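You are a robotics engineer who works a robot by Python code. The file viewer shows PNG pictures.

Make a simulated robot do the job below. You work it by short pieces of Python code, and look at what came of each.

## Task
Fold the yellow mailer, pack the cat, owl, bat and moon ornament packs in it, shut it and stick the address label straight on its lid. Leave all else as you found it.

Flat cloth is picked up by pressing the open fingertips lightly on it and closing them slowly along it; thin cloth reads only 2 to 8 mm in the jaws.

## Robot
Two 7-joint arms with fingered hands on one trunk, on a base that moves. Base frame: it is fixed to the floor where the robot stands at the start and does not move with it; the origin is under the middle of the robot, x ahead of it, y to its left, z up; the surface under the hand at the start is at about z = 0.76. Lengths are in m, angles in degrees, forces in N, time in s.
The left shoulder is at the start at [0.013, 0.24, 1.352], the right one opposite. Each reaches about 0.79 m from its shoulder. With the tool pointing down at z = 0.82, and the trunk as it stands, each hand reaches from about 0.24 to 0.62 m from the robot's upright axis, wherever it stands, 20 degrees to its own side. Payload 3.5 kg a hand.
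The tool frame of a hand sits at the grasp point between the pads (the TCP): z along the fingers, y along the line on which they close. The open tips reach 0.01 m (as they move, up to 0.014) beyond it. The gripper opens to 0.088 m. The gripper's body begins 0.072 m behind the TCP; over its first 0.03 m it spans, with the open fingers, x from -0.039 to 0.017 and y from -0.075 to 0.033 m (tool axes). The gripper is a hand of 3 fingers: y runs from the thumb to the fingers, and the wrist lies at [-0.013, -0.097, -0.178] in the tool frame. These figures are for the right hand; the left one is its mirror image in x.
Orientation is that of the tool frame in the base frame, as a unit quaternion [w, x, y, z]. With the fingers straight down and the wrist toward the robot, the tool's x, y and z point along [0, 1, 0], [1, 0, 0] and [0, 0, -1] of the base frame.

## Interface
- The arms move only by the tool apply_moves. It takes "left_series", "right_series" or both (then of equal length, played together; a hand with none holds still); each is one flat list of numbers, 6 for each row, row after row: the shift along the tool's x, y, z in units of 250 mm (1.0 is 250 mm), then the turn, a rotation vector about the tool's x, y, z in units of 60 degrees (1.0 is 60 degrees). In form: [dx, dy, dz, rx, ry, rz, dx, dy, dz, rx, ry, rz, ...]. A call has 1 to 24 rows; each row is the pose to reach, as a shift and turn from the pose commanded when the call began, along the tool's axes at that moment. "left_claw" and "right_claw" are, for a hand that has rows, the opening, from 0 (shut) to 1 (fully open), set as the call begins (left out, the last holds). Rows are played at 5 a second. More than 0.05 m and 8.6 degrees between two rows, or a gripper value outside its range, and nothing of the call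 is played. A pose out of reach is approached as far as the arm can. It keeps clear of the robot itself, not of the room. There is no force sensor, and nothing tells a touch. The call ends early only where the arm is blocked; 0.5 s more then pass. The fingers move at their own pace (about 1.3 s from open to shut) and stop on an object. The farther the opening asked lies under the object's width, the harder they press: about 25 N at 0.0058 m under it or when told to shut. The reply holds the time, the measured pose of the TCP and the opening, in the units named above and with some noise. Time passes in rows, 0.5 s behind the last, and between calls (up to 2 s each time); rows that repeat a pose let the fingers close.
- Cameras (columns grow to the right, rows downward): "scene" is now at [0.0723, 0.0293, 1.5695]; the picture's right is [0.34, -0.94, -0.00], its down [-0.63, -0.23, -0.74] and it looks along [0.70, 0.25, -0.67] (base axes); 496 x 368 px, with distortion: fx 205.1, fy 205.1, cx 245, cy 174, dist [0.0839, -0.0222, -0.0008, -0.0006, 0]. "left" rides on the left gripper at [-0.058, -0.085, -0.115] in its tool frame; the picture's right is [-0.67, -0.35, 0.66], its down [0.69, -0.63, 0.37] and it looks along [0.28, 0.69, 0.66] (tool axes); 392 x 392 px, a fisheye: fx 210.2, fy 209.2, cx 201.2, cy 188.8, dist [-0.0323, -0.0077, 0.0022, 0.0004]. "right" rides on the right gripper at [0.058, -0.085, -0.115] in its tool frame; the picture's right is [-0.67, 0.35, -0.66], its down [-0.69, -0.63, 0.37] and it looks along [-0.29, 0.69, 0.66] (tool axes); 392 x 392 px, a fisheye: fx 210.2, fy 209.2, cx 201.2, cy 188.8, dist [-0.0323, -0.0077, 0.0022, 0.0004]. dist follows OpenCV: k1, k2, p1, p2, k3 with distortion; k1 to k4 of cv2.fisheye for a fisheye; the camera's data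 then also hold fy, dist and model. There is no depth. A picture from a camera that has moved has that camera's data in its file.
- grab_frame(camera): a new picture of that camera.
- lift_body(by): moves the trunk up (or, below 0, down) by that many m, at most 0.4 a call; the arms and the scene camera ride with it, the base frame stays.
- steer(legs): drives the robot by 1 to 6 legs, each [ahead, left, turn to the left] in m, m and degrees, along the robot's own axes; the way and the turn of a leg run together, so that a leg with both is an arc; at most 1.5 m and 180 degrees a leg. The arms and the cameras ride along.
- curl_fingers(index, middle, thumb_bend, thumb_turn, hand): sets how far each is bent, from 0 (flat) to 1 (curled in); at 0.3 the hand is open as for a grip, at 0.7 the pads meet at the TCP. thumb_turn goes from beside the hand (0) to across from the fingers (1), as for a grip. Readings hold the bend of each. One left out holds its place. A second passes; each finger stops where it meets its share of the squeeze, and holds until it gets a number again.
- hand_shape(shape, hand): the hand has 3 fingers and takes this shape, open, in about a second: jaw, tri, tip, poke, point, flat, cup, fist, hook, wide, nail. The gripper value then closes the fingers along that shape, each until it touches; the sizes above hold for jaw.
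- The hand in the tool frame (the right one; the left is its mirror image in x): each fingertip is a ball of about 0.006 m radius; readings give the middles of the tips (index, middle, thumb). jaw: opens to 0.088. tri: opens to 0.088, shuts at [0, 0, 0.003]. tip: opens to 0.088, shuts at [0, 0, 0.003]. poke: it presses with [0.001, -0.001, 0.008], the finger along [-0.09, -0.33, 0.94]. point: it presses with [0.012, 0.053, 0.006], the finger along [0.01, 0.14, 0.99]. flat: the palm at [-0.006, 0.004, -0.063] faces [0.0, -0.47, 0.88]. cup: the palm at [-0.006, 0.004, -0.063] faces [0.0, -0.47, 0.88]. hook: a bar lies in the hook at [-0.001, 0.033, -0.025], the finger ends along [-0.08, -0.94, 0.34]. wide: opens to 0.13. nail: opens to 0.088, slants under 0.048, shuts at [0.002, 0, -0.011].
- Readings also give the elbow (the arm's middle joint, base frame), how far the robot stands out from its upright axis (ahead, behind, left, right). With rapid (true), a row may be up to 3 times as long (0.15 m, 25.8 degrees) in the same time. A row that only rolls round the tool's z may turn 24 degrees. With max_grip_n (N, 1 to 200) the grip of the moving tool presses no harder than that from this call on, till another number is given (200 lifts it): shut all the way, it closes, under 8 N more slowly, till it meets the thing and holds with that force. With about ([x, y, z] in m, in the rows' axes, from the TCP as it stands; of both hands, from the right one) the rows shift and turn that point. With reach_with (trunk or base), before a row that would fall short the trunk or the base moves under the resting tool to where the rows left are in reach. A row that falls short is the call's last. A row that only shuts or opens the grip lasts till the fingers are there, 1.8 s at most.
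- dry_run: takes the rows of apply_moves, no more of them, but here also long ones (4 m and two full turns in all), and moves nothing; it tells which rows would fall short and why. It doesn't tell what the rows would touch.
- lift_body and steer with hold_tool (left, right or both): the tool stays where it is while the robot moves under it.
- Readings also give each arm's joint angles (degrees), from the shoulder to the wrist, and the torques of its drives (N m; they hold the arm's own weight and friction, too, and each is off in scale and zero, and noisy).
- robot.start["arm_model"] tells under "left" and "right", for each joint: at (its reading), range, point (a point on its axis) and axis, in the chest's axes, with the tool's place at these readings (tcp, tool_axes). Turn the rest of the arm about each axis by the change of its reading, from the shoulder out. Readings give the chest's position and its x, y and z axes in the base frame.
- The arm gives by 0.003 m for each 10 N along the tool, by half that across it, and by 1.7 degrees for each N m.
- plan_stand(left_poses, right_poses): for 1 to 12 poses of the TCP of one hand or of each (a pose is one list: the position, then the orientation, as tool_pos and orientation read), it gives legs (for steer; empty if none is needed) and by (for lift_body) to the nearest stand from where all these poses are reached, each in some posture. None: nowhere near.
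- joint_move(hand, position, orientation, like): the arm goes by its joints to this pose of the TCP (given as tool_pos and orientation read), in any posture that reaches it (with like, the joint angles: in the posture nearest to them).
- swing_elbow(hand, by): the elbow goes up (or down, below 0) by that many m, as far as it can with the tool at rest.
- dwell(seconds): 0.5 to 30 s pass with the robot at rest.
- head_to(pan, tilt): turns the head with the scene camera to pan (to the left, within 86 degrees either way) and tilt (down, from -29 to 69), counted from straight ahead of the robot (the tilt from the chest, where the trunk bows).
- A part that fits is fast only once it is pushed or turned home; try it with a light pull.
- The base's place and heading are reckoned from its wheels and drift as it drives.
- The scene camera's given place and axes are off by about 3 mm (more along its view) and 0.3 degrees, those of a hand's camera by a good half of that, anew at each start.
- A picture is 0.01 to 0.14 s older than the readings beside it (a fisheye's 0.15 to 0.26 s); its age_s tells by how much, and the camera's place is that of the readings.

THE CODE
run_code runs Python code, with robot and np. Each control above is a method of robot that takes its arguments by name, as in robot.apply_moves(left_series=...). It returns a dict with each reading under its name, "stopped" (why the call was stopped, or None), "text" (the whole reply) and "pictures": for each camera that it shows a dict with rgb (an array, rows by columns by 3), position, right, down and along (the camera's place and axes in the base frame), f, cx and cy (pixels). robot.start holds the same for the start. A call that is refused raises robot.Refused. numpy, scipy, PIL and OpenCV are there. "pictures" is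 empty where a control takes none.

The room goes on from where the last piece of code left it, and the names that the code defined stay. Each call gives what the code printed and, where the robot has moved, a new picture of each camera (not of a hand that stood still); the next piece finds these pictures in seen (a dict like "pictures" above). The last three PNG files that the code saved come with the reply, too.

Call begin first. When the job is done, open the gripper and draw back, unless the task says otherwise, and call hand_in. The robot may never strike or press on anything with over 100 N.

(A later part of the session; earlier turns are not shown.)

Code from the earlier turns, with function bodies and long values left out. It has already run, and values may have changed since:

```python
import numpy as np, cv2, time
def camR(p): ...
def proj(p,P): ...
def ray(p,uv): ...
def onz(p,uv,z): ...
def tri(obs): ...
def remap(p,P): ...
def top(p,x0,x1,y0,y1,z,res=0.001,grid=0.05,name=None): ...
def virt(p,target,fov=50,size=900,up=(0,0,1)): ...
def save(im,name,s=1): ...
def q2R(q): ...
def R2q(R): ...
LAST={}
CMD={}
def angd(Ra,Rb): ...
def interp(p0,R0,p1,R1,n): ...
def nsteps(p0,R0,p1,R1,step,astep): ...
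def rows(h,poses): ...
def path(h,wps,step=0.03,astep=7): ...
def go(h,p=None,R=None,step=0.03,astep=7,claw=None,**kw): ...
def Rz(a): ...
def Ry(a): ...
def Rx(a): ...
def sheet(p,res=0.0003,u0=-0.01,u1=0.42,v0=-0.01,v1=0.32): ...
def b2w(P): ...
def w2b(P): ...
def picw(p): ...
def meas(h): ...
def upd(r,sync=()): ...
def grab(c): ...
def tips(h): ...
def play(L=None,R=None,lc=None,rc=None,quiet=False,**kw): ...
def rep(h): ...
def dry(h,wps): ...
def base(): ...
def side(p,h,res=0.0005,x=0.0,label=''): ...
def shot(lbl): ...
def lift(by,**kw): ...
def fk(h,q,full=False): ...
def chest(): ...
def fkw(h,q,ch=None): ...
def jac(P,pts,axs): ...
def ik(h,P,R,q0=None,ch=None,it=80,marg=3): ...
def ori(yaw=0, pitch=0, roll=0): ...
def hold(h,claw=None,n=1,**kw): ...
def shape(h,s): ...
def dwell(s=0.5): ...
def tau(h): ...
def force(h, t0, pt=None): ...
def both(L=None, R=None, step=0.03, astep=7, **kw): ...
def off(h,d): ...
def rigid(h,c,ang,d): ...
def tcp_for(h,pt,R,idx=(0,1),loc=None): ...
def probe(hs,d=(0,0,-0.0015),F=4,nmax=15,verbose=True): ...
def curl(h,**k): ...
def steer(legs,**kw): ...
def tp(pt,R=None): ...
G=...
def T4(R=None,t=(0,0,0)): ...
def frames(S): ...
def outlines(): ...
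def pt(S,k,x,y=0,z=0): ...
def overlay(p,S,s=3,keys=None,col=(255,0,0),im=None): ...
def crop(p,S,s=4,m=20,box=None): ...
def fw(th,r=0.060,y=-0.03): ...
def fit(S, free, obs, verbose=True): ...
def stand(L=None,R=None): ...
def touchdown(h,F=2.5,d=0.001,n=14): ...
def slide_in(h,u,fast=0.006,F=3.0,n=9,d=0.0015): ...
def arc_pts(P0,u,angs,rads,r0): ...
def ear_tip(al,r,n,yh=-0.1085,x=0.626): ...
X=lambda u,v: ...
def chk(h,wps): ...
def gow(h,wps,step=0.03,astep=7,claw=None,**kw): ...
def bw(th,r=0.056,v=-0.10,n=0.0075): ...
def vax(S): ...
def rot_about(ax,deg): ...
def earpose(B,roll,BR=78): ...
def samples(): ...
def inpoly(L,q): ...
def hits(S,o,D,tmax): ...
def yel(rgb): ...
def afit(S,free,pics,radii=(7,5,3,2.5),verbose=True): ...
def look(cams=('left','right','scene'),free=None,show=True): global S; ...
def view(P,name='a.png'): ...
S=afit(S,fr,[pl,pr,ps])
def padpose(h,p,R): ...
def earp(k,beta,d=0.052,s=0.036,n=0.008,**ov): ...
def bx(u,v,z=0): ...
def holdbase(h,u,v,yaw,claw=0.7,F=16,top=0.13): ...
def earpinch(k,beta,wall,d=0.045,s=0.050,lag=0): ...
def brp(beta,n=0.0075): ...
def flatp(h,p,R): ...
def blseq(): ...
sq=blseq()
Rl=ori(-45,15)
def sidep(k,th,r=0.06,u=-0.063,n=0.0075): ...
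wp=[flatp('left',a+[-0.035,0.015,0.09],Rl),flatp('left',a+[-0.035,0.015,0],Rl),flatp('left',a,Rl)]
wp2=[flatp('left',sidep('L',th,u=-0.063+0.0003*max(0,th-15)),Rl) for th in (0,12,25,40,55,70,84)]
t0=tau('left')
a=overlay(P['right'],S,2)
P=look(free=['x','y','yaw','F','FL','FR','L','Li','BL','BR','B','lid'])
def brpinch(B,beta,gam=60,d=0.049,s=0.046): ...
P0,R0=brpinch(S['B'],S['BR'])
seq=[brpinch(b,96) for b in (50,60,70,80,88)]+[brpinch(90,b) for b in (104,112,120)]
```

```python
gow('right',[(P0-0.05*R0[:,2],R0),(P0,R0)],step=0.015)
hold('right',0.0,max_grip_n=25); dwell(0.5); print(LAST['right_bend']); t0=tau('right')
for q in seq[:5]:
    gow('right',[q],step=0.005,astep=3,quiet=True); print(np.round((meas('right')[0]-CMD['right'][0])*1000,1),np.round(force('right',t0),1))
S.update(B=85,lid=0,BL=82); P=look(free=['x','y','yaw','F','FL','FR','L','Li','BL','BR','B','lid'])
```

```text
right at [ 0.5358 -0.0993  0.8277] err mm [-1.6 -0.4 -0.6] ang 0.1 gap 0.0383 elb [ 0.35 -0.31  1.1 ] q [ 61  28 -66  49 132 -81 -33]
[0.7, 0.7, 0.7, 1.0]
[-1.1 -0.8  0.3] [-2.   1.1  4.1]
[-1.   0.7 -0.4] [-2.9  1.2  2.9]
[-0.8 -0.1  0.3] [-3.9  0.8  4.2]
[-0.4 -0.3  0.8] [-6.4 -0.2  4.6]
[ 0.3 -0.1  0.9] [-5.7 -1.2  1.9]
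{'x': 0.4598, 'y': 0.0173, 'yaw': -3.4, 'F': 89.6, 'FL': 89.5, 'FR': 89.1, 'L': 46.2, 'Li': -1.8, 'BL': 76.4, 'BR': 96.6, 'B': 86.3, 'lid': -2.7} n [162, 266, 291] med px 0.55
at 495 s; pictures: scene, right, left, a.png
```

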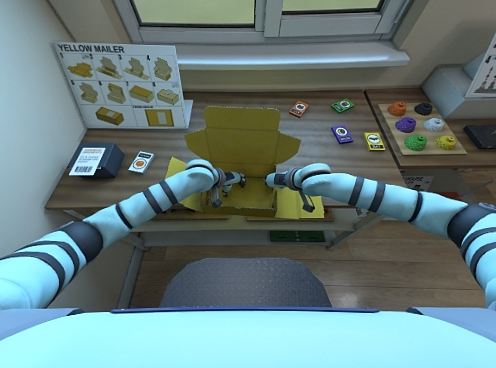

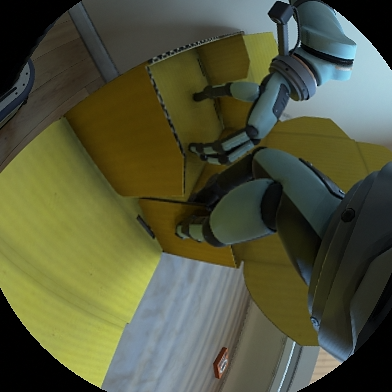

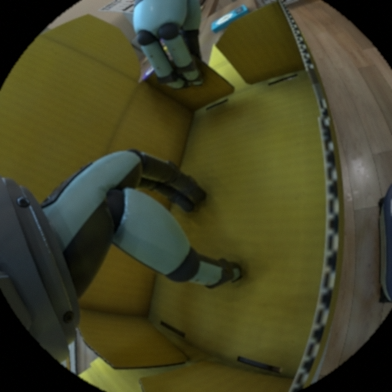

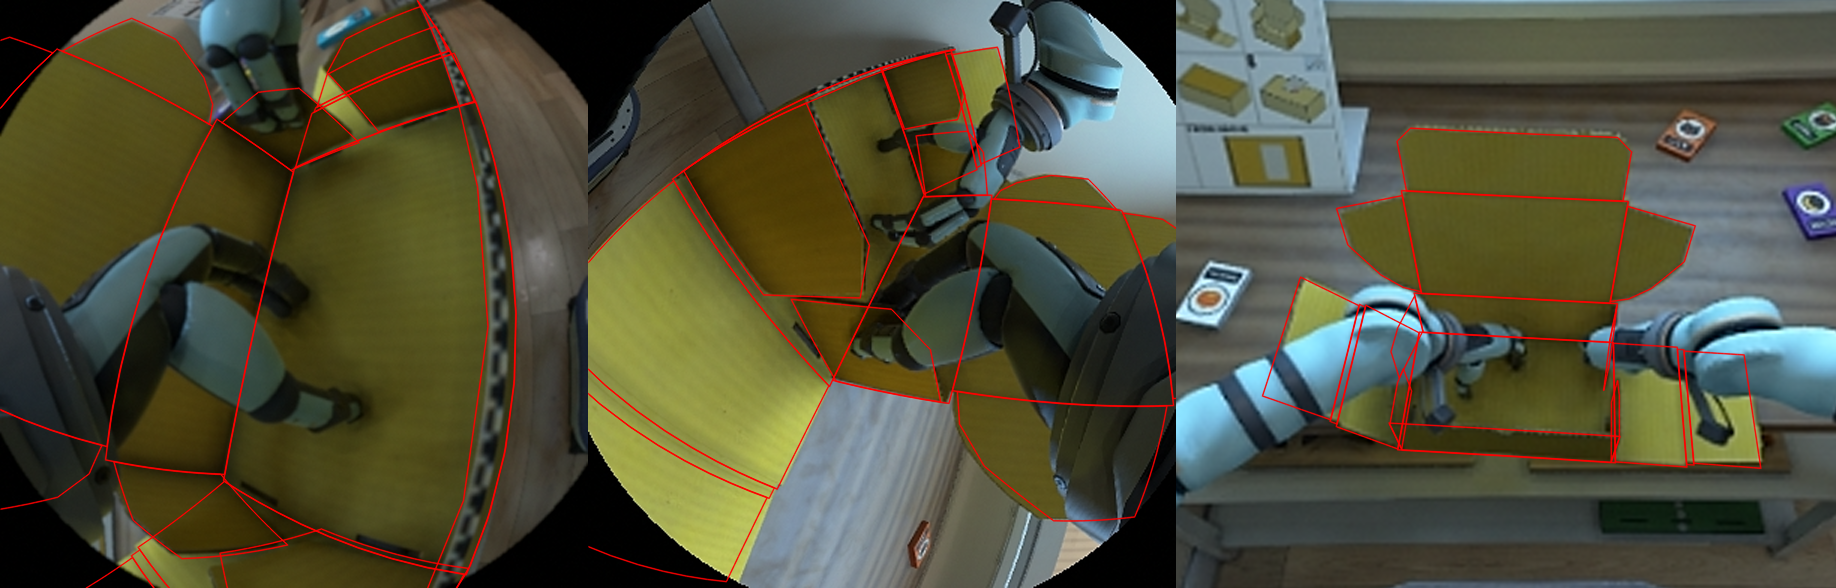

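```python
for q in [brpinch(90,b) for b in (104,111,118)]+[brpinch(92,118)]:
    gow('right',[q],step=0.004,astep=3,quiet=True); print(np.round((meas('right')[0]-CMD['right'][0])*1000,1),np.round(force('right',t0),1))
t1=tau('right')
for i in range(6):
    go('right',off('right',(0,0,-0.001)),quiet=True); f=force('right',t1); print(np.round((meas('right')[0]-CMD['right'][0])*1000,1),np.round(f,1))
    if f[2]<-13: break
gow('left',[(off('left',(0,0,0.01)),None)],quiet=True); dwell(0.5)
gow('left',[(off('left',(-0.01,0,0.15)),None)],step=0.02)
S.update(B=90,BR=118); P=look(free=['x','y','yaw','F','FL','FR','L','Li','BL','BR','B','lid'])
```

```text
[0.1 1.2 0.5] [-11.8  -2.9   8.1]
[-0.6 -0.9  1. ] [-10.8  -2.    8.3]
[-1.1 -0.4  1.6] [-12.7  -2.7  10.4]
[-1.1 -0.5  0.4] [-13.8  -1.7   8.8]
[ 0.1 -0.1  1.5] [ 0.8 -0.8 -0.5]
[-2.   0.7  1.3] [ 2.4 -0.2 -2.5]
[-1.8  0.9  2.1] [ 4.8 -0.2 -5.1]
[-1.7  0.6  2.6] [ 4.8 -0.  -4.9]
[-2.5  0.2  3.2] [ 5.5 -0.2 -5.1]
[-2.3  0.3  4. ] [ 7.2 -0.5 -7.6]
left at [0.4641 0.0429 0.9249] err mm [-1.9  0.7  0.4] ang 0.2 gap 0.062 elb [0.28 0.37 1.04] q [ 39  35 -45 114  68 -84  37]
{'x': 0.4597, 'y': 0.0184, 'yaw': -3.6, 'F': 90.1, 'FL': 93.0, 'FR': 89.4, 'L': 50.0, 'Li': -12.0, 'BL': 87.3, 'BR': 118.9, 'B': 93.9, 'lid': -2.4} n [203, 202, 287] med px 0.60
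at 504 s; pictures: scene, right, left, a.png
```

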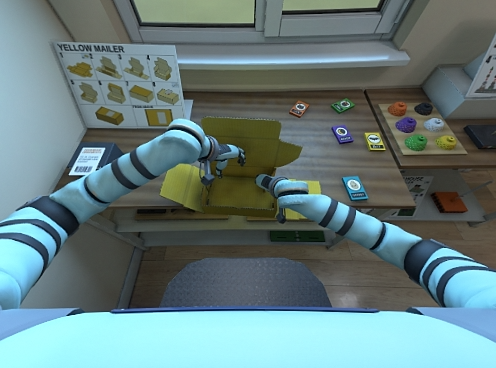

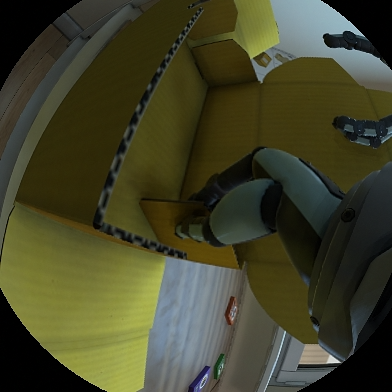

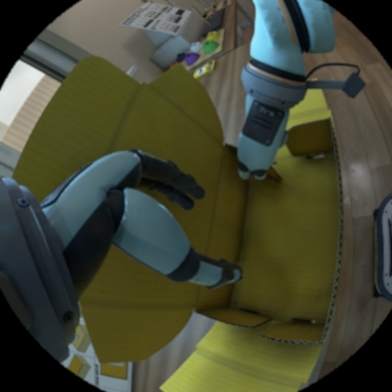

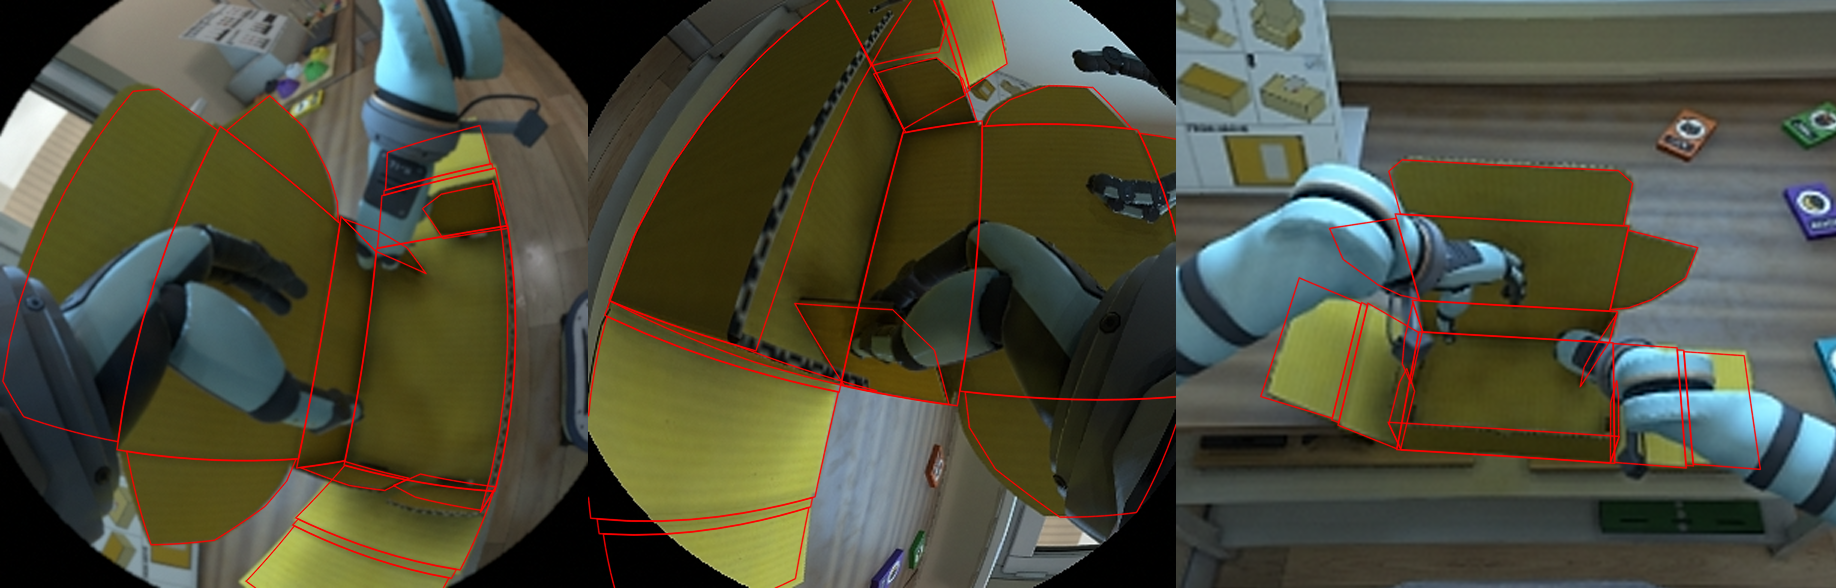

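```python
fr=['x','y','yaw','F','L','BL','BR','B','lid']
for c in P: afit(S,fr,[P[c]])
def about(h,c,ax,deg,d=(0,0,0)):
    Q=rot_about(ax,deg); p,R=CMD[h]; return (np.asarray(c)+Q@(p-np.asarray(c))+np.asarray(d,float),Q@R)
gow('right',[about('right',pt(S,'B',0,0),vax(S),4.0)],step=0.002,astep=1.5); print(np.round(force('right',t1),1))
gow('left',[((0.42,0.19,0.96),ori(-60,5))],claw=1.0)
S.update(B=90); P=look(free=['x','y','yaw','F','FL','FR','L','Li','BL','BR','B','lid'])
for c in P: afit(S,fr,[P[c]])
```

```text
{'x': 0.4671, 'y': 0.0193, 'yaw': -3.8, 'F': 84.8, 'L': 46.2, 'BL': 86.3, 'BR': 113.6, 'B': 97.4, 'lid': -5.1} n [221] med px 0.56
{'x': 0.4594, 'y': 0.0186, 'yaw': -3.3, 'F': 88.1, 'L': 49.8, 'BL': 92.1, 'BR': 119.7, 'B': 97.3, 'lid': -10.1} n [197] med px 0.52
{'x': 0.4596, 'y': 0.0171, 'yaw': -3.6, 'F': 87.9, 'L': 53.5, 'BL': 80.4, 'BR': 117.0, 'B': 91.9, 'lid': 0.7} n [296] med px 0.53
right at [ 0.4877 -0.0763  0.8053] err mm [-2.4  2.8  2.3] ang 0.4 gap 0.0 elb [ 0.22 -0.36  0.99] q [ 26  30 -53 103  25 -65  18]
[ 6.3 -1.6 -4.1]
left at [0.4202 0.192  0.9613] err mm [0.2 2.  1.3] ang 0.5 gap 0.0813 elb [0.17 0.5  1.1 ] q [ 21  64 -26 127  92 -66   7]
{'x': 0.4615, 'y': 0.0176, 'yaw': -3.6, 'F': 88.4, 'FL': 84.6, 'FR': 90.0, 'L': 43.2, 'Li': 4.2, 'BL': 88.0, 'BR': 121.6, 'B': 93.5, 'lid': -3.3} n [324, 225, 329] med px 0.60
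{'x': 0.4621, 'y': 0.0171, 'yaw': -3.6, 'F': 86.3, 'L': 43.0, 'BL': 88.0, 'BR': 121.4, 'B': 92.5, 'lid': -2.7} n [323] med px 0.50
{'x': 0.4614, 'y': 0.0176, 'yaw': -3.7, 'F': 88.7, 'L': 42.0, 'BL': 85.9, 'BR': 123.7, 'B': 96.4, 'lid': -9.4} n [226] med px 0.70
{'x': 0.4597, 'y': 0.0159, 'yaw': -3.4, 'F': 88.5, 'L': 47.0, 'BL': 86.7, 'BR': 119.6, 'B': 92.3, 'lid': -1.8} n [326] med px 0.50
at 509 s; pictures: scene, right, left, a.png
```

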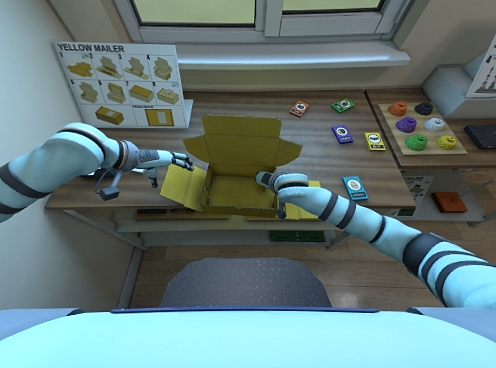

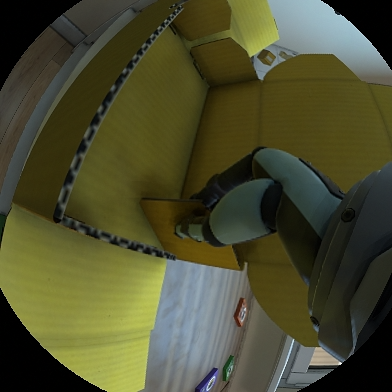

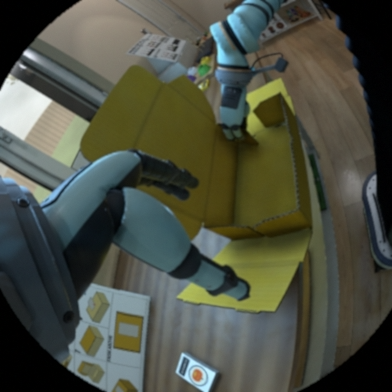

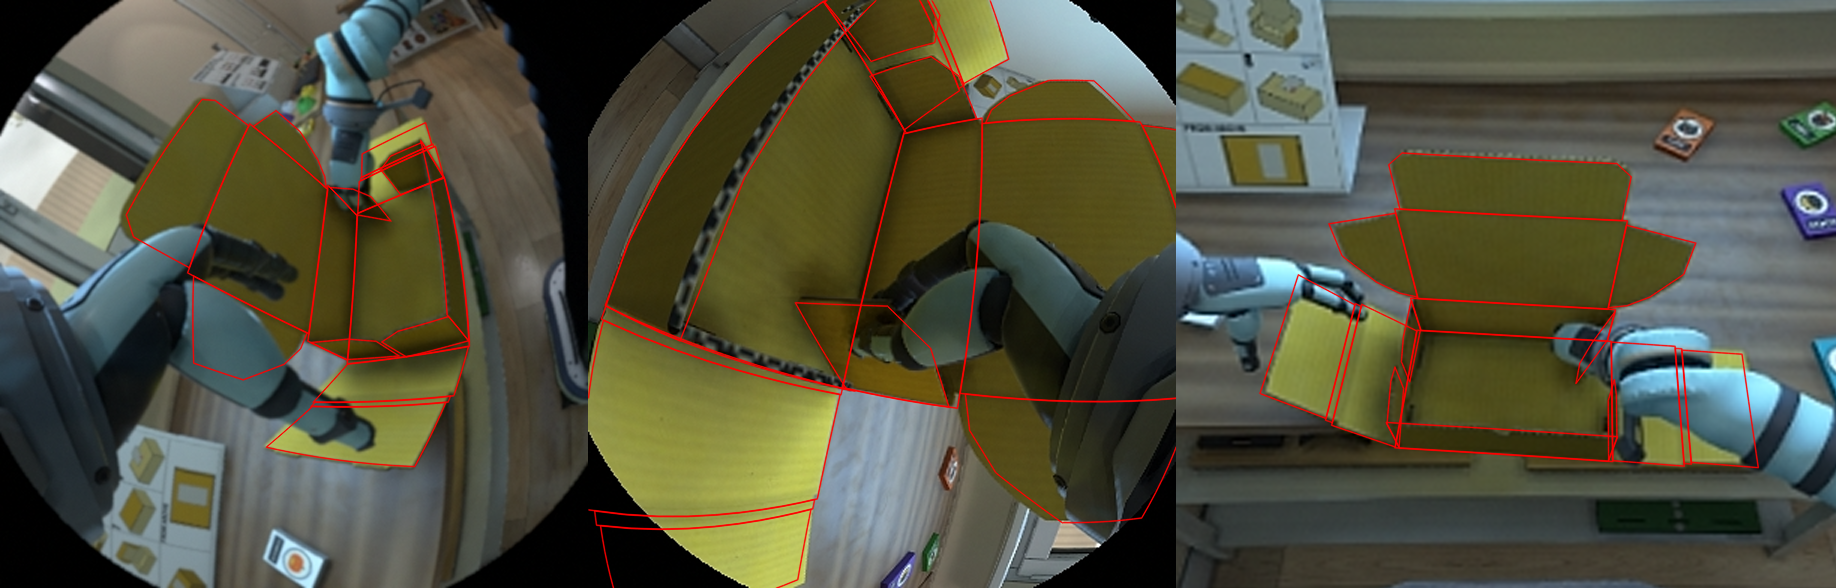

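```python
gow('right',[about('right',pt(S,'B',0,0),vax(S),3.5,d=(0,0,-0.002))],step=0.002,astep=1.5); print(np.round(force('right',t1),1))
S.update(B=90); P=look(free=['x','y','yaw','F','FL','FR','L','Li','BL','BR','B','lid'],show=False)
for c in P: afit(S,fr+['pitch','roll'],[P[c]])
save(np.hstack([virt(P['left'],bx(0.07,0.11,0.08),45,700)['rgb'],virt(P['right'],bx(0.02,0.11,0.06),40,700)['rgb']]),'a.png')
```

```text
right at [ 0.492  -0.0774  0.8079] err mm [-0.7  2.   4.4] ang 0.4 gap 0.0 elb [ 0.23 -0.36  0.99] q [ 28  31 -53 102  32 -66  17]
[ 7.1 -0.6 -6. ]
{'x': 0.4631, 'y': 0.0167, 'yaw': -4.0, 'F': 86.9, 'FL': 84.1, 'FR': 90.2, 'L': 42.2, 'Li': 5.2, 'BL': 85.3, 'BR': 123.1, 'B': 92.7, 'lid': -5.3} n [328, 241, 334] med px 0.54
{'x': 0.4646, 'y': 0.0148, 'yaw': -4.7, 'F': 87.3, 'L': 42.9, 'BL': 85.6, 'BR': 121.8, 'B': 89.3, 'lid': -2.5, 'pitch': -1.3, 'roll': -1.8} n [345] med px 0.59
{'x': 0.4624, 'y': 0.0165, 'yaw': -3.8, 'F': 84.7, 'L': 43.4, 'BL': 80.5, 'BR': 124.0, 'B': 91.9, 'lid': -2.5, 'pitch': 1.8, 'roll': -0.6} n [238] med px 0.55
{'x': 0.4599, 'y': 0.0137, 'yaw': -3.8, 'F': 84.3, 'L': 44.0, 'BL': 82.0, 'BR': 122.3, 'B': 91.7, 'lid': -1.1, 'pitch': 3.4, 'roll': -0.6} n [343] med px 0.48
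at 515 s; pictures: scene, right, a.png
```

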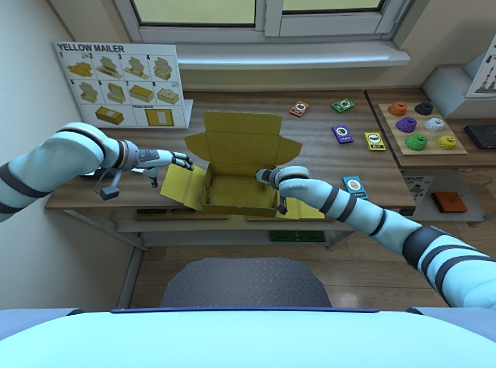

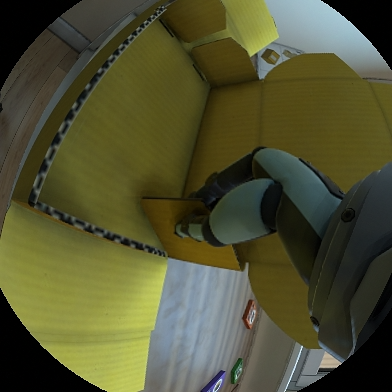

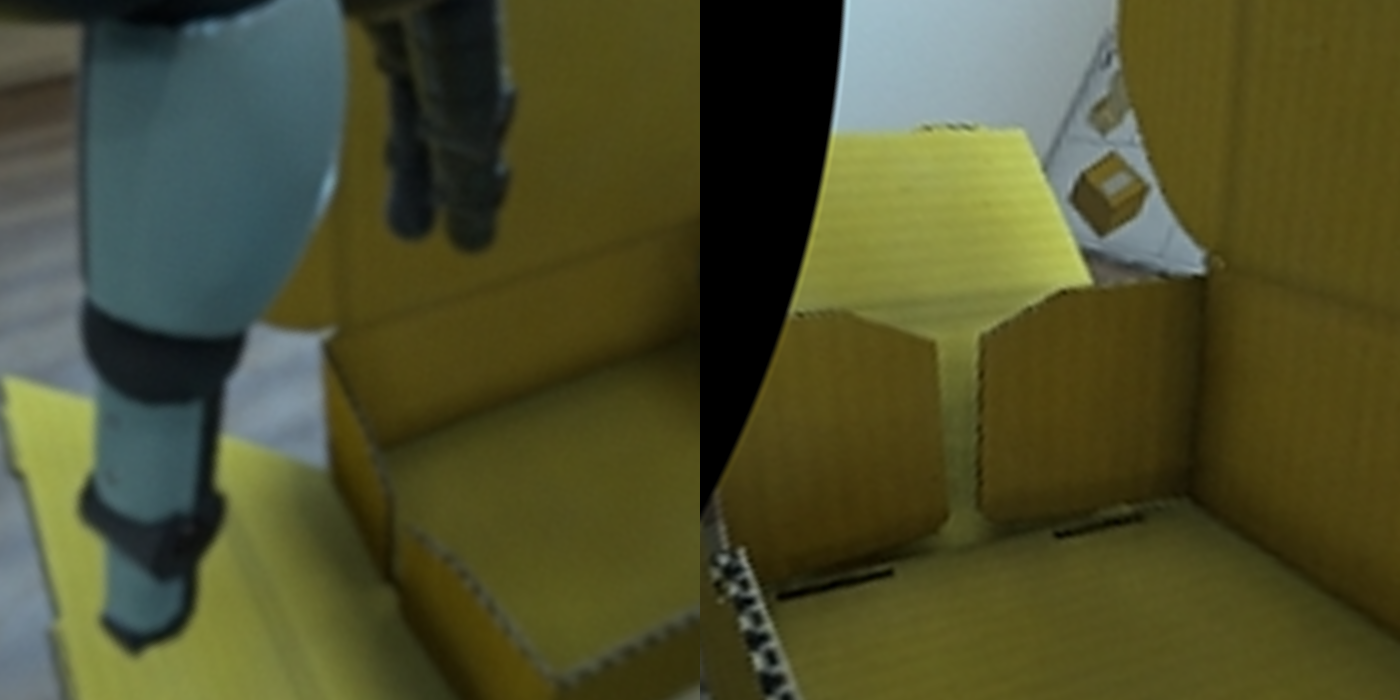

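```python
S1=afit(S,['x','y','z','yaw','pitch','roll','F','L','Li','BL','BR','FL','FR','B','lid'],list(P.values())) if 'z' in S else afit(dict(S,z=0.7615),['x','y','z','yaw','pitch','roll','F','L','Li','BL','BR','FL','FR','B','lid'],list(P.values()))
gow('left',[((0.47,0.32,0.93),ori(-60,10)),((0.56,0.31,0.83),ori(-62,25))],claw=0.1,step=0.025); dwell(0.5)
pl=grab('left'); v=virt(pl,bx(0.05,0.08,0.03),50,900); save(np.hstack([v['rgb'],overlay(v,S,1)]),'a.png'); print(pl['position'])
```

```text
{'x': 0.4629, 'y': 0.0161, 'z': 0.7599, 'yaw': -4.0, 'pitch': 0.8, 'roll': -0.6, 'F': 86.1, 'L': 43.7, 'Li': 3.0, 'BL': 85.3, 'BR': 123.8, 'FL': 84.4, 'FR': 89.8, 'B': 91.9, 'lid': -3.6} n [317, 245, 337] med px 0.55
left at [0.5614 0.3104 0.8309] err mm [1.4 0.4 0.9] ang 0.3 gap 0.0083 elb [0.22 0.42 1.03] q [ 27  40 -13  57 130 -76 -68]
[0.4503 0.396  0.8982]
at 521 s; pictures: scene, left, a.png
```

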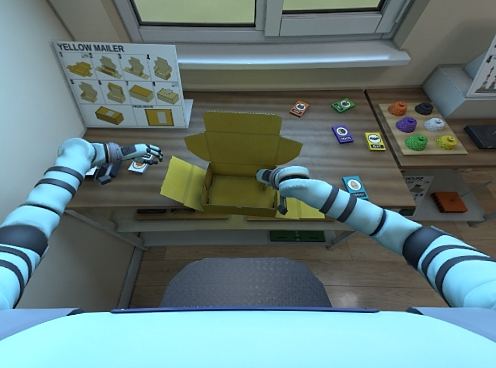

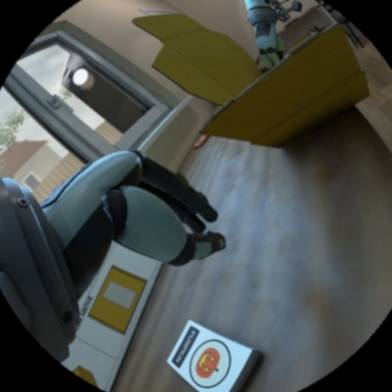

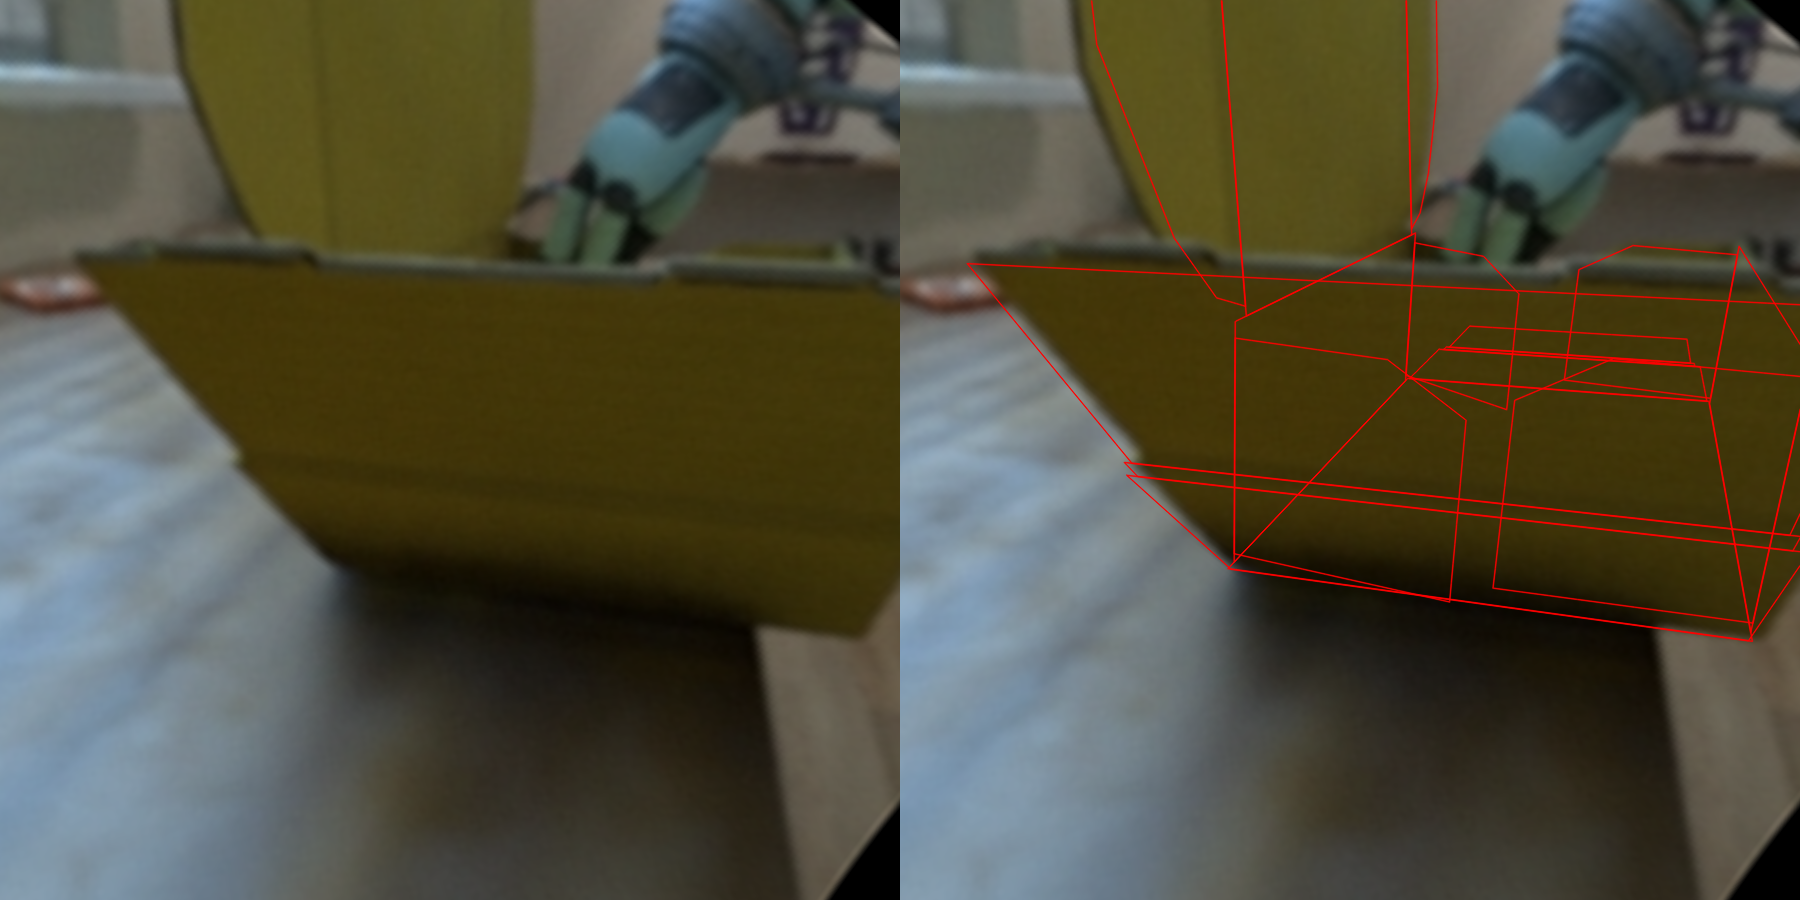

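```python
S=afit(dict(S,x=0.461,B=90.5,lid=-3,F=88),['x','y','yaw','L','Li','B','lid'],[pl,P['scene'],P['left']])
FT=np.array([0,0.0495,0.003])
def sidek(k,th,li,r=0.056,u=-0.005,n=0.0075):
    sg={'L':-1,'R':1}[k]; return pt(dict(S,**{k:th,k+'i':li}),k+'i',r,sg*u,-n)
def rollA(k,th,li,pitch,n=0.0075,r=0.056):
    R=ori(S['yaw']+{'L':-90,'R':90}[k],pitch); return (sidek(k,th,li,n=n,r=r)-R@FT,R)
a=rollA('L',43,3,38,n=0.03,r=0.06)
wp=[(a[0]+[0,0.03,0.0],a[1]),a]
wp2=[rollA('L',*q) for q in ((45,6,38),(52,14,38),(62,25,36),(75,30,34),(88,33,32),(92,45,30),(92,60,30))]
print([np.round(p+R@FT,3) for p,R in wp+wp2]); print([np.round(p+R@np.array([0,-0.05,0]),3) for p,R in wp+wp2])
chk('left',wp+wp2)
gow('left',[(wp[0][0]+[0.02,0,0.02],ori(-80,30))]+wp,claw=1.0,step=0.02)
gow('left',wp2[:5],step=0.007)
S.update(L=88,Li=33); P=look(free=['x','y','yaw','L','Li','B','lid'])
```

```text
{'x': 0.462, 'y': 0.0165, 'yaw': -3.9, 'L': 44.6, 'Li': 1.3, 'B': 89.1, 'lid': -0.7} n [192, 334, 330] med px 0.52
[array([0.474, 0.296, 0.843]), array([0.474, 0.266, 0.843]), array([0.472, 0.241, 0.862]), array([0.471, 0.221, 0.879]), array([0.469, 0.189, 0.894]), array([0.466, 0.152, 0.902]), array([0.464, 0.117, 0.9  ]), array([0.462, 0.097, 0.891]), array([0.462, 0.086, 0.88 ])]
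[array([0.479, 0.376, 0.784]), array([0.479, 0.346, 0.784]), array([0.478, 0.321, 0.803]), array([0.476, 0.301, 0.82 ]), array([0.474, 0.271, 0.838]), array([0.472, 0.236, 0.849]), array([0.47 , 0.203, 0.85 ]), array([0.468, 0.185, 0.844]), array([0.468, 0.174, 0.833])]
Traceback (most recent call last):
  File "code76", line 12, in <module>
    chk('left',wp+wp2)
    ~~~^^^^^^^^^^^^^^^
RuntimeError: DRY: left hand would fall short: row 1 (row 1: the arm is stretched; short by 0.018 m and 8.0 degrees; another posture of the arm reaches the last pose; with reach_with the robot looks for a place from which the rows are in reach)
at 521 s; pictures: scene
```

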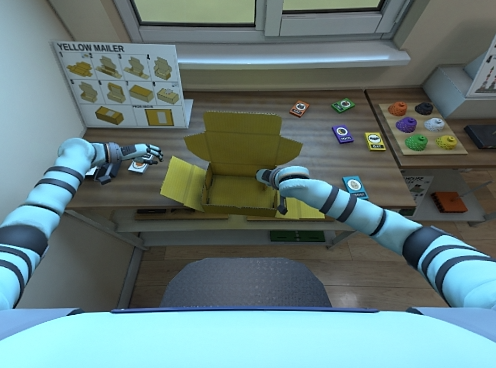

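```python
def rollA(k,th,li,pitch,n=0.0075,r=0.056,yaw=90):
    R=ori(S['yaw']+{'L':-yaw,'R':yaw}[k],pitch); return (sidek(k,th,li,n=n,r=r)-R@FT,R)
a=rollA('L',44,2,34,n=0.026,r=0.064,yaw=62)
wp=[(a[0]+[0,0.015,0.045],a[1]),a]
wp2=[rollA('L',q[0],q[1],q[2],yaw=q[3]) for q in ((45,6,34,62),(52,14,34,66),(62,25,34,72),(75,30,33,80),(88,33,32,86),(92,45,30,90),(92,60,30,90))]
print([np.round(p+R@FT,3) for p,R in wp+wp2])
chk('left',wp+wp2)
gow('left',wp,claw=1.0,step=0.02)
gow('left',wp2[:5],step=0.007)
S.update(L=88,Li=33); P=look(free=['x','y','yaw','L','Li','B','lid'])
```

```text
[array([0.474, 0.279, 0.895]), array([0.474, 0.264, 0.85 ]), array([0.472, 0.241, 0.862]), array([0.471, 0.221, 0.879]), array([0.469, 0.189, 0.894]), array([0.466, 0.152, 0.902]), array([0.464, 0.117, 0.9  ]), array([0.462, 0.097, 0.891]), array([0.462, 0.086, 0.88 ])]
left at [0.4577 0.3032 0.8259] err mm [ 1.3 -0.2  1.1] ang 0.4 gap 0.0802 elb [0.12 0.43 1.  ] q [  6  40  -5  75 139 -80 -73]
left at [0.4649 0.1621 0.8772] err mm [1.1 1.1 0.8] ang 0.3 gap 0.0799 elb [0.2  0.41 1.01] q [ 22  38 -21  83 135 -86 -60]
{'x': 0.4629, 'y': 0.0165, 'yaw': -3.4, 'L': 93.7, 'Li': 23.7, 'B': 92.3, 'lid': -4.9} n [162, 209, 316] med px 0.82
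at 532 s; pictures: scene, left, a.png
```

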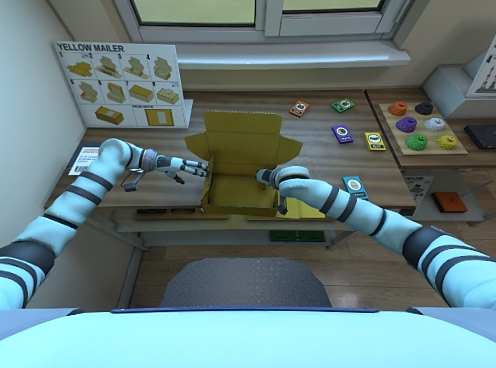

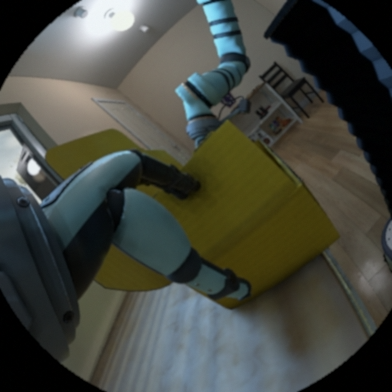

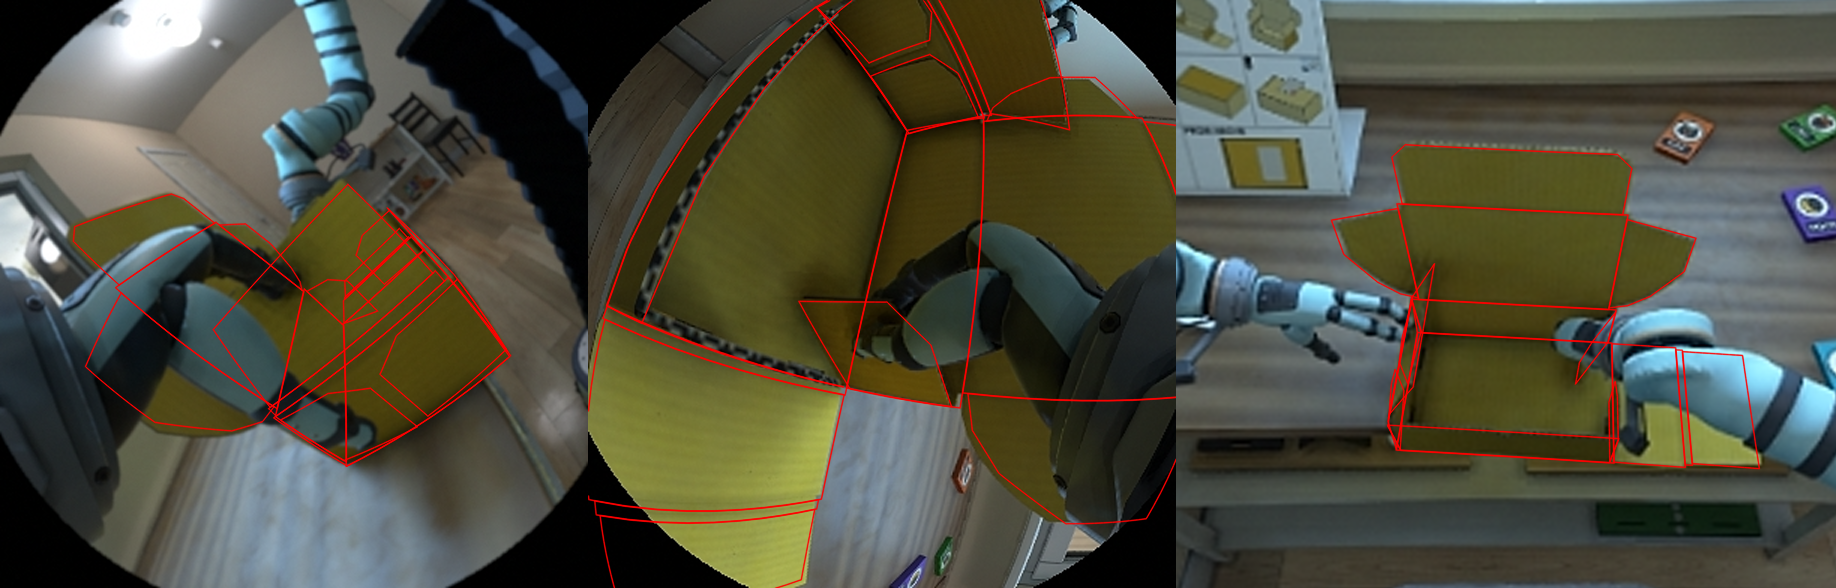

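```python
def rollB(k,li,zt,r=0.056,u=-0.005,th=91,tgap=0.0):
    sg={'L':1,'R':-1}[k]
    pf=sidek(k,th,li,r=r,u=u); pth=bx(u,sg*(G['b']+0.0075+tgap),zt)
    y=pf-pth; D=np.linalg.norm(y); y/=D; x=Rz(S['yaw'])@np.array([sg*1.0,0,0]); x-=y*(x@y); x/=np.linalg.norm(x); z=np.cross(x,y)
    assert z[2]<0
    return ((pf+pth)/2-0.0025*z,np.c_[x,y,z]),float(np.clip((D-0.012)/0.0875,0,1))
def rollstep(h,k,li,zt,**kw):
    q,c=rollB(k,li,zt,**kw); gow(h,[q],claw=c,step=0.005,astep=3,quiet=True,max_grip_n=25)
    T=tips(h); Bi=np.linalg.inv(frames(S)['base']); print(li,'claw %.2f'%c,'gap',LAST[h+'_finger_gap'],'tips(v,z)',np.round((T@Bi[:3,:3].T+Bi[:3,3])[:,1:].ravel(),3))
print([ (np.round(rollB('L',li,zt)[0][1][:,2],2),rollB('L',li,zt)[1]) for li,zt in ((60,0.062),(90,0.055),(120,0.045),(150,0.035),(180,0.028))])
gow('left',wp2[5:],step=0.006)
rollstep('left','L',72,0.062,tgap=0.012); rollstep('left','L',84,0.058,tgap=0.004); rollstep('left','L',95,0.055,tgap=0.001)
S.update(L=91,Li=95); P=look(free=['x','y','yaw','L','Li','B','lid'],show=False)
def zoom(p,c,fov=50,size=700,ov=True):
    v=virt(p,c,fov,size); return overlay(v,S,1) if ov else v['rgb']
save(np.hstack([zoom(P['right'],bx(0.0,0.09,0.06),60,ov=False),zoom(P['left'],bx(0.0,0.10,0.06),80,ov=False)]),'a.png')
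```

```text
[(array([-0.04, -0.71, -0.7 ]), 0.8115773158350559), (array([-0.03, -0.47, -0.88]), 0.7784025400873531), (array([-0.01, -0.24, -0.97]), 0.660903252082486), (array([-0.  , -0.04, -1.  ]), 0.43877790512144815), (array([ 0.01,  0.16, -0.99]), 0.13373079656423256)]
left at [0.4654 0.1297 0.8597] err mm [ 0.6 -0.8  1.7] ang 0.3 gap 0.0803 elb [0.22 0.39 1.  ] q [ 25  34 -25  80 132 -87 -60]
72 claw 0.90 gap 0.0785 tips(v,z) [0.063 0.111 0.065 0.109 0.142 0.061]
84 claw 0.82 gap 0.0718 tips(v,z) [0.057 0.101 0.06  0.099 0.138 0.057]
95 claw 0.77 gap 0.067 tips(v,z) [0.059 0.087 0.058 0.088 0.132 0.055]
{'x': 0.4637, 'y': 0.0151, 'yaw': -3.4, 'L': 92.3, 'Li': 93.7, 'B': 92.7, 'lid': -4.9} n [157, 215, 300] med px 0.87
at 540 s; pictures: scene, left, a.png
```

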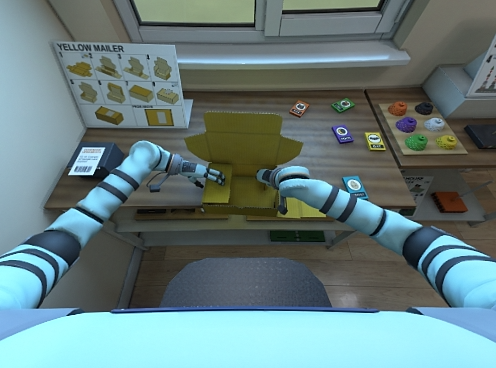

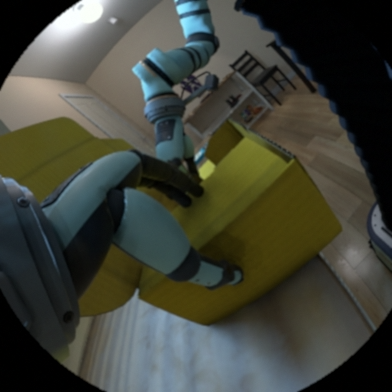

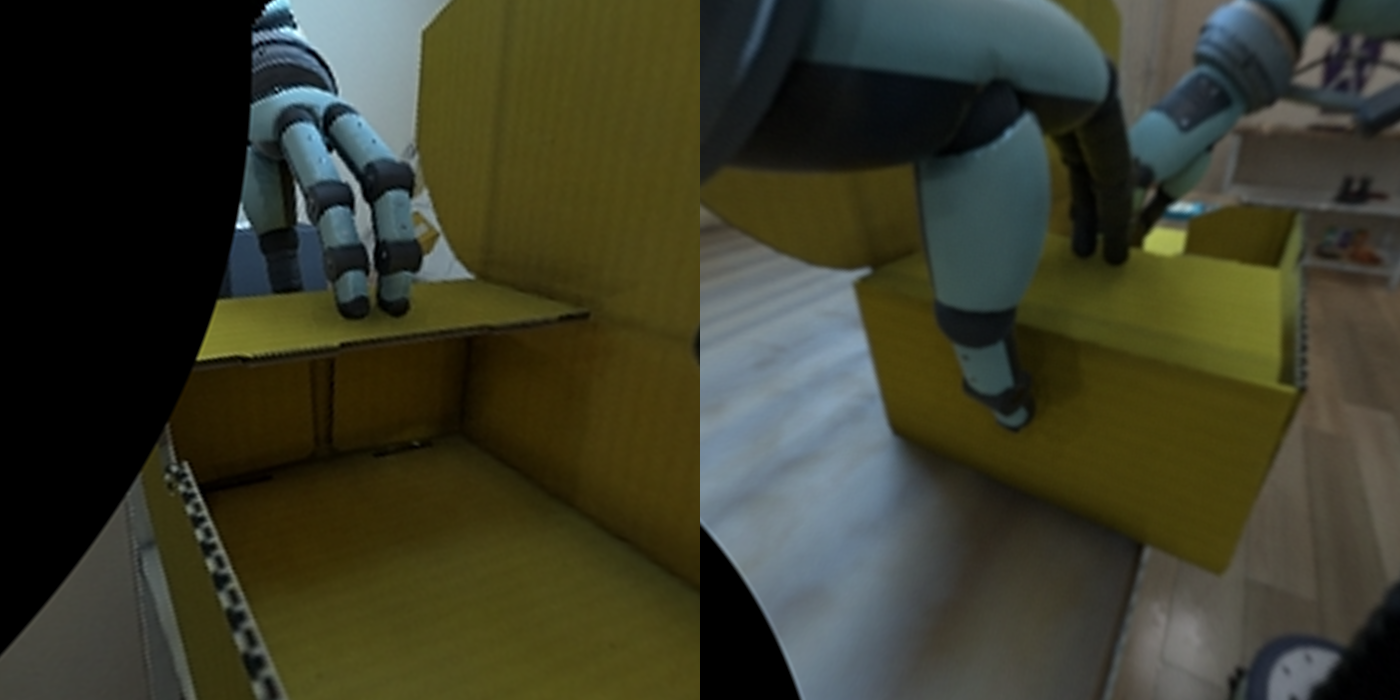

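```python
for li,zt in ((104,0.052),(114,0.048),(124,0.044),(134,0.041),(143,0.038),(152,0.035),(160,0.032)):
    rollstep('left','L',li,zt)
S.update(L=91,Li=160); P=look(free=['x','y','yaw','L','Li','B','lid'],show=False)
save(np.hstack([zoom(P['right'],bx(0.0,0.10,0.03),45,ov=False),zoom(P['left'],bx(0.0,0.10,0.05),80,ov=False)]),'a.png')
```

```text
104 claw 0.73 gap 0.0642 tips(v,z) [0.057 0.079 0.057 0.078 0.13  0.051]
114 claw 0.69 gap 0.0605 tips(v,z) [0.059 0.067 0.058 0.066 0.13  0.046]
124 claw 0.64 gap 0.0557 tips(v,z) [0.065 0.056 0.064 0.057 0.13  0.042]
134 claw 0.57 gap 0.0451 tips(v,z) [0.069 0.047 0.068 0.048 0.124 0.039]
143 claw 0.50 gap 0.0441 tips(v,z) [0.074 0.04  0.075 0.041 0.13  0.037]
152 claw 0.42 gap 0.0351 tips(v,z) [0.082 0.035 0.081 0.035 0.125 0.036]
160 claw 0.34 gap 0.0283 tips(v,z) [0.092 0.03  0.09  0.032 0.124 0.033]
{'x': 0.4634, 'y': 0.0147, 'yaw': -2.9, 'L': 89.6, 'Li': 163.9, 'B': 91.3, 'lid': -3.1} n [182, 177, 276] med px 0.91
at 547 s; pictures: scene, left, a.png
```

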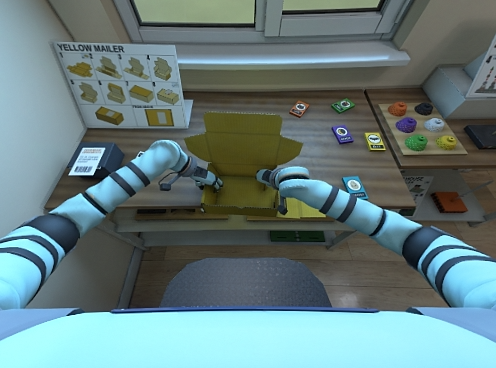

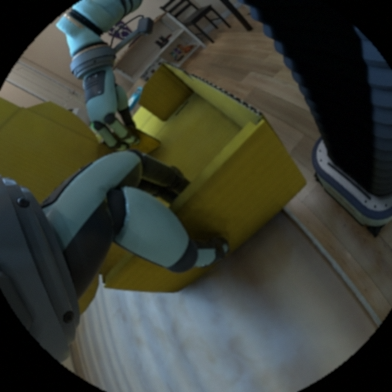

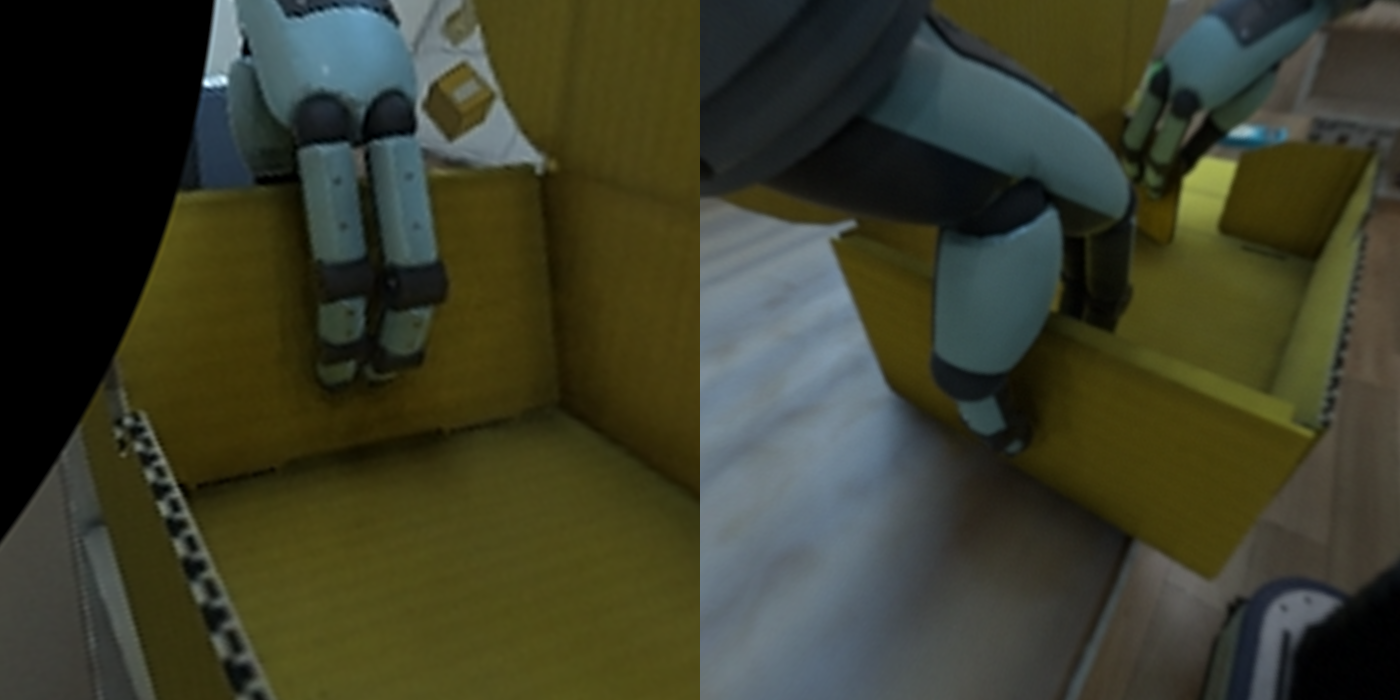

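```python
def tipsb(h):
    Bi=np.linalg.inv(frames(S)['base']); return np.round(tips(h)@Bi[:3,:3].T+Bi[:3,3],4)
ims=[]
q,c=rollB('L',172,0.029); gow('left',[(q[0]+vax(S)*-0.002,q[1])],claw=0.2,step=0.004,astep=3,quiet=True,max_grip_n=25); print(LAST['left_finger_gap'],tipsb('left'))
hold('left',0.1); print(LAST['left_finger_gap'],tipsb('left')); ims.append(zoom(grab('right'),bx(0.0,0.10,0.03),40,600,ov=False))
hold('left',0.0); dwell(1); print(LAST['left_finger_gap'],tipsb('left')); ims.append(zoom(grab('right'),bx(0.0,0.10,0.03),40,600,ov=False))
hold('left',0.45); dwell(0.5); print(LAST['left_finger_gap'],tipsb('left')); ims.append(zoom(grab('right'),bx(0.0,0.10,0.03),40,600,ov=False))
save(np.hstack(ims),'a.png')
```

```text
0.0249 [[-0.0073  0.0938  0.0298]
 [ 0.0055  0.0921  0.0297]
 [-0.0041  0.1249  0.0336]]
0.0232 [[-0.0101  0.0934  0.0301]
 [ 0.0048  0.0914  0.0297]
 [-0.0049  0.1233  0.0333]]
0.0226 [[-0.0093  0.0926  0.0288]
 [ 0.0049  0.0917  0.0297]
 [-0.0048  0.1236  0.0333]]
0.0421 [[-0.0092  0.087   0.0238]
 [ 0.0054  0.0853  0.0221]
 [-0.0037  0.1411  0.0282]]
at 552 s; pictures: scene, left, a.png
```

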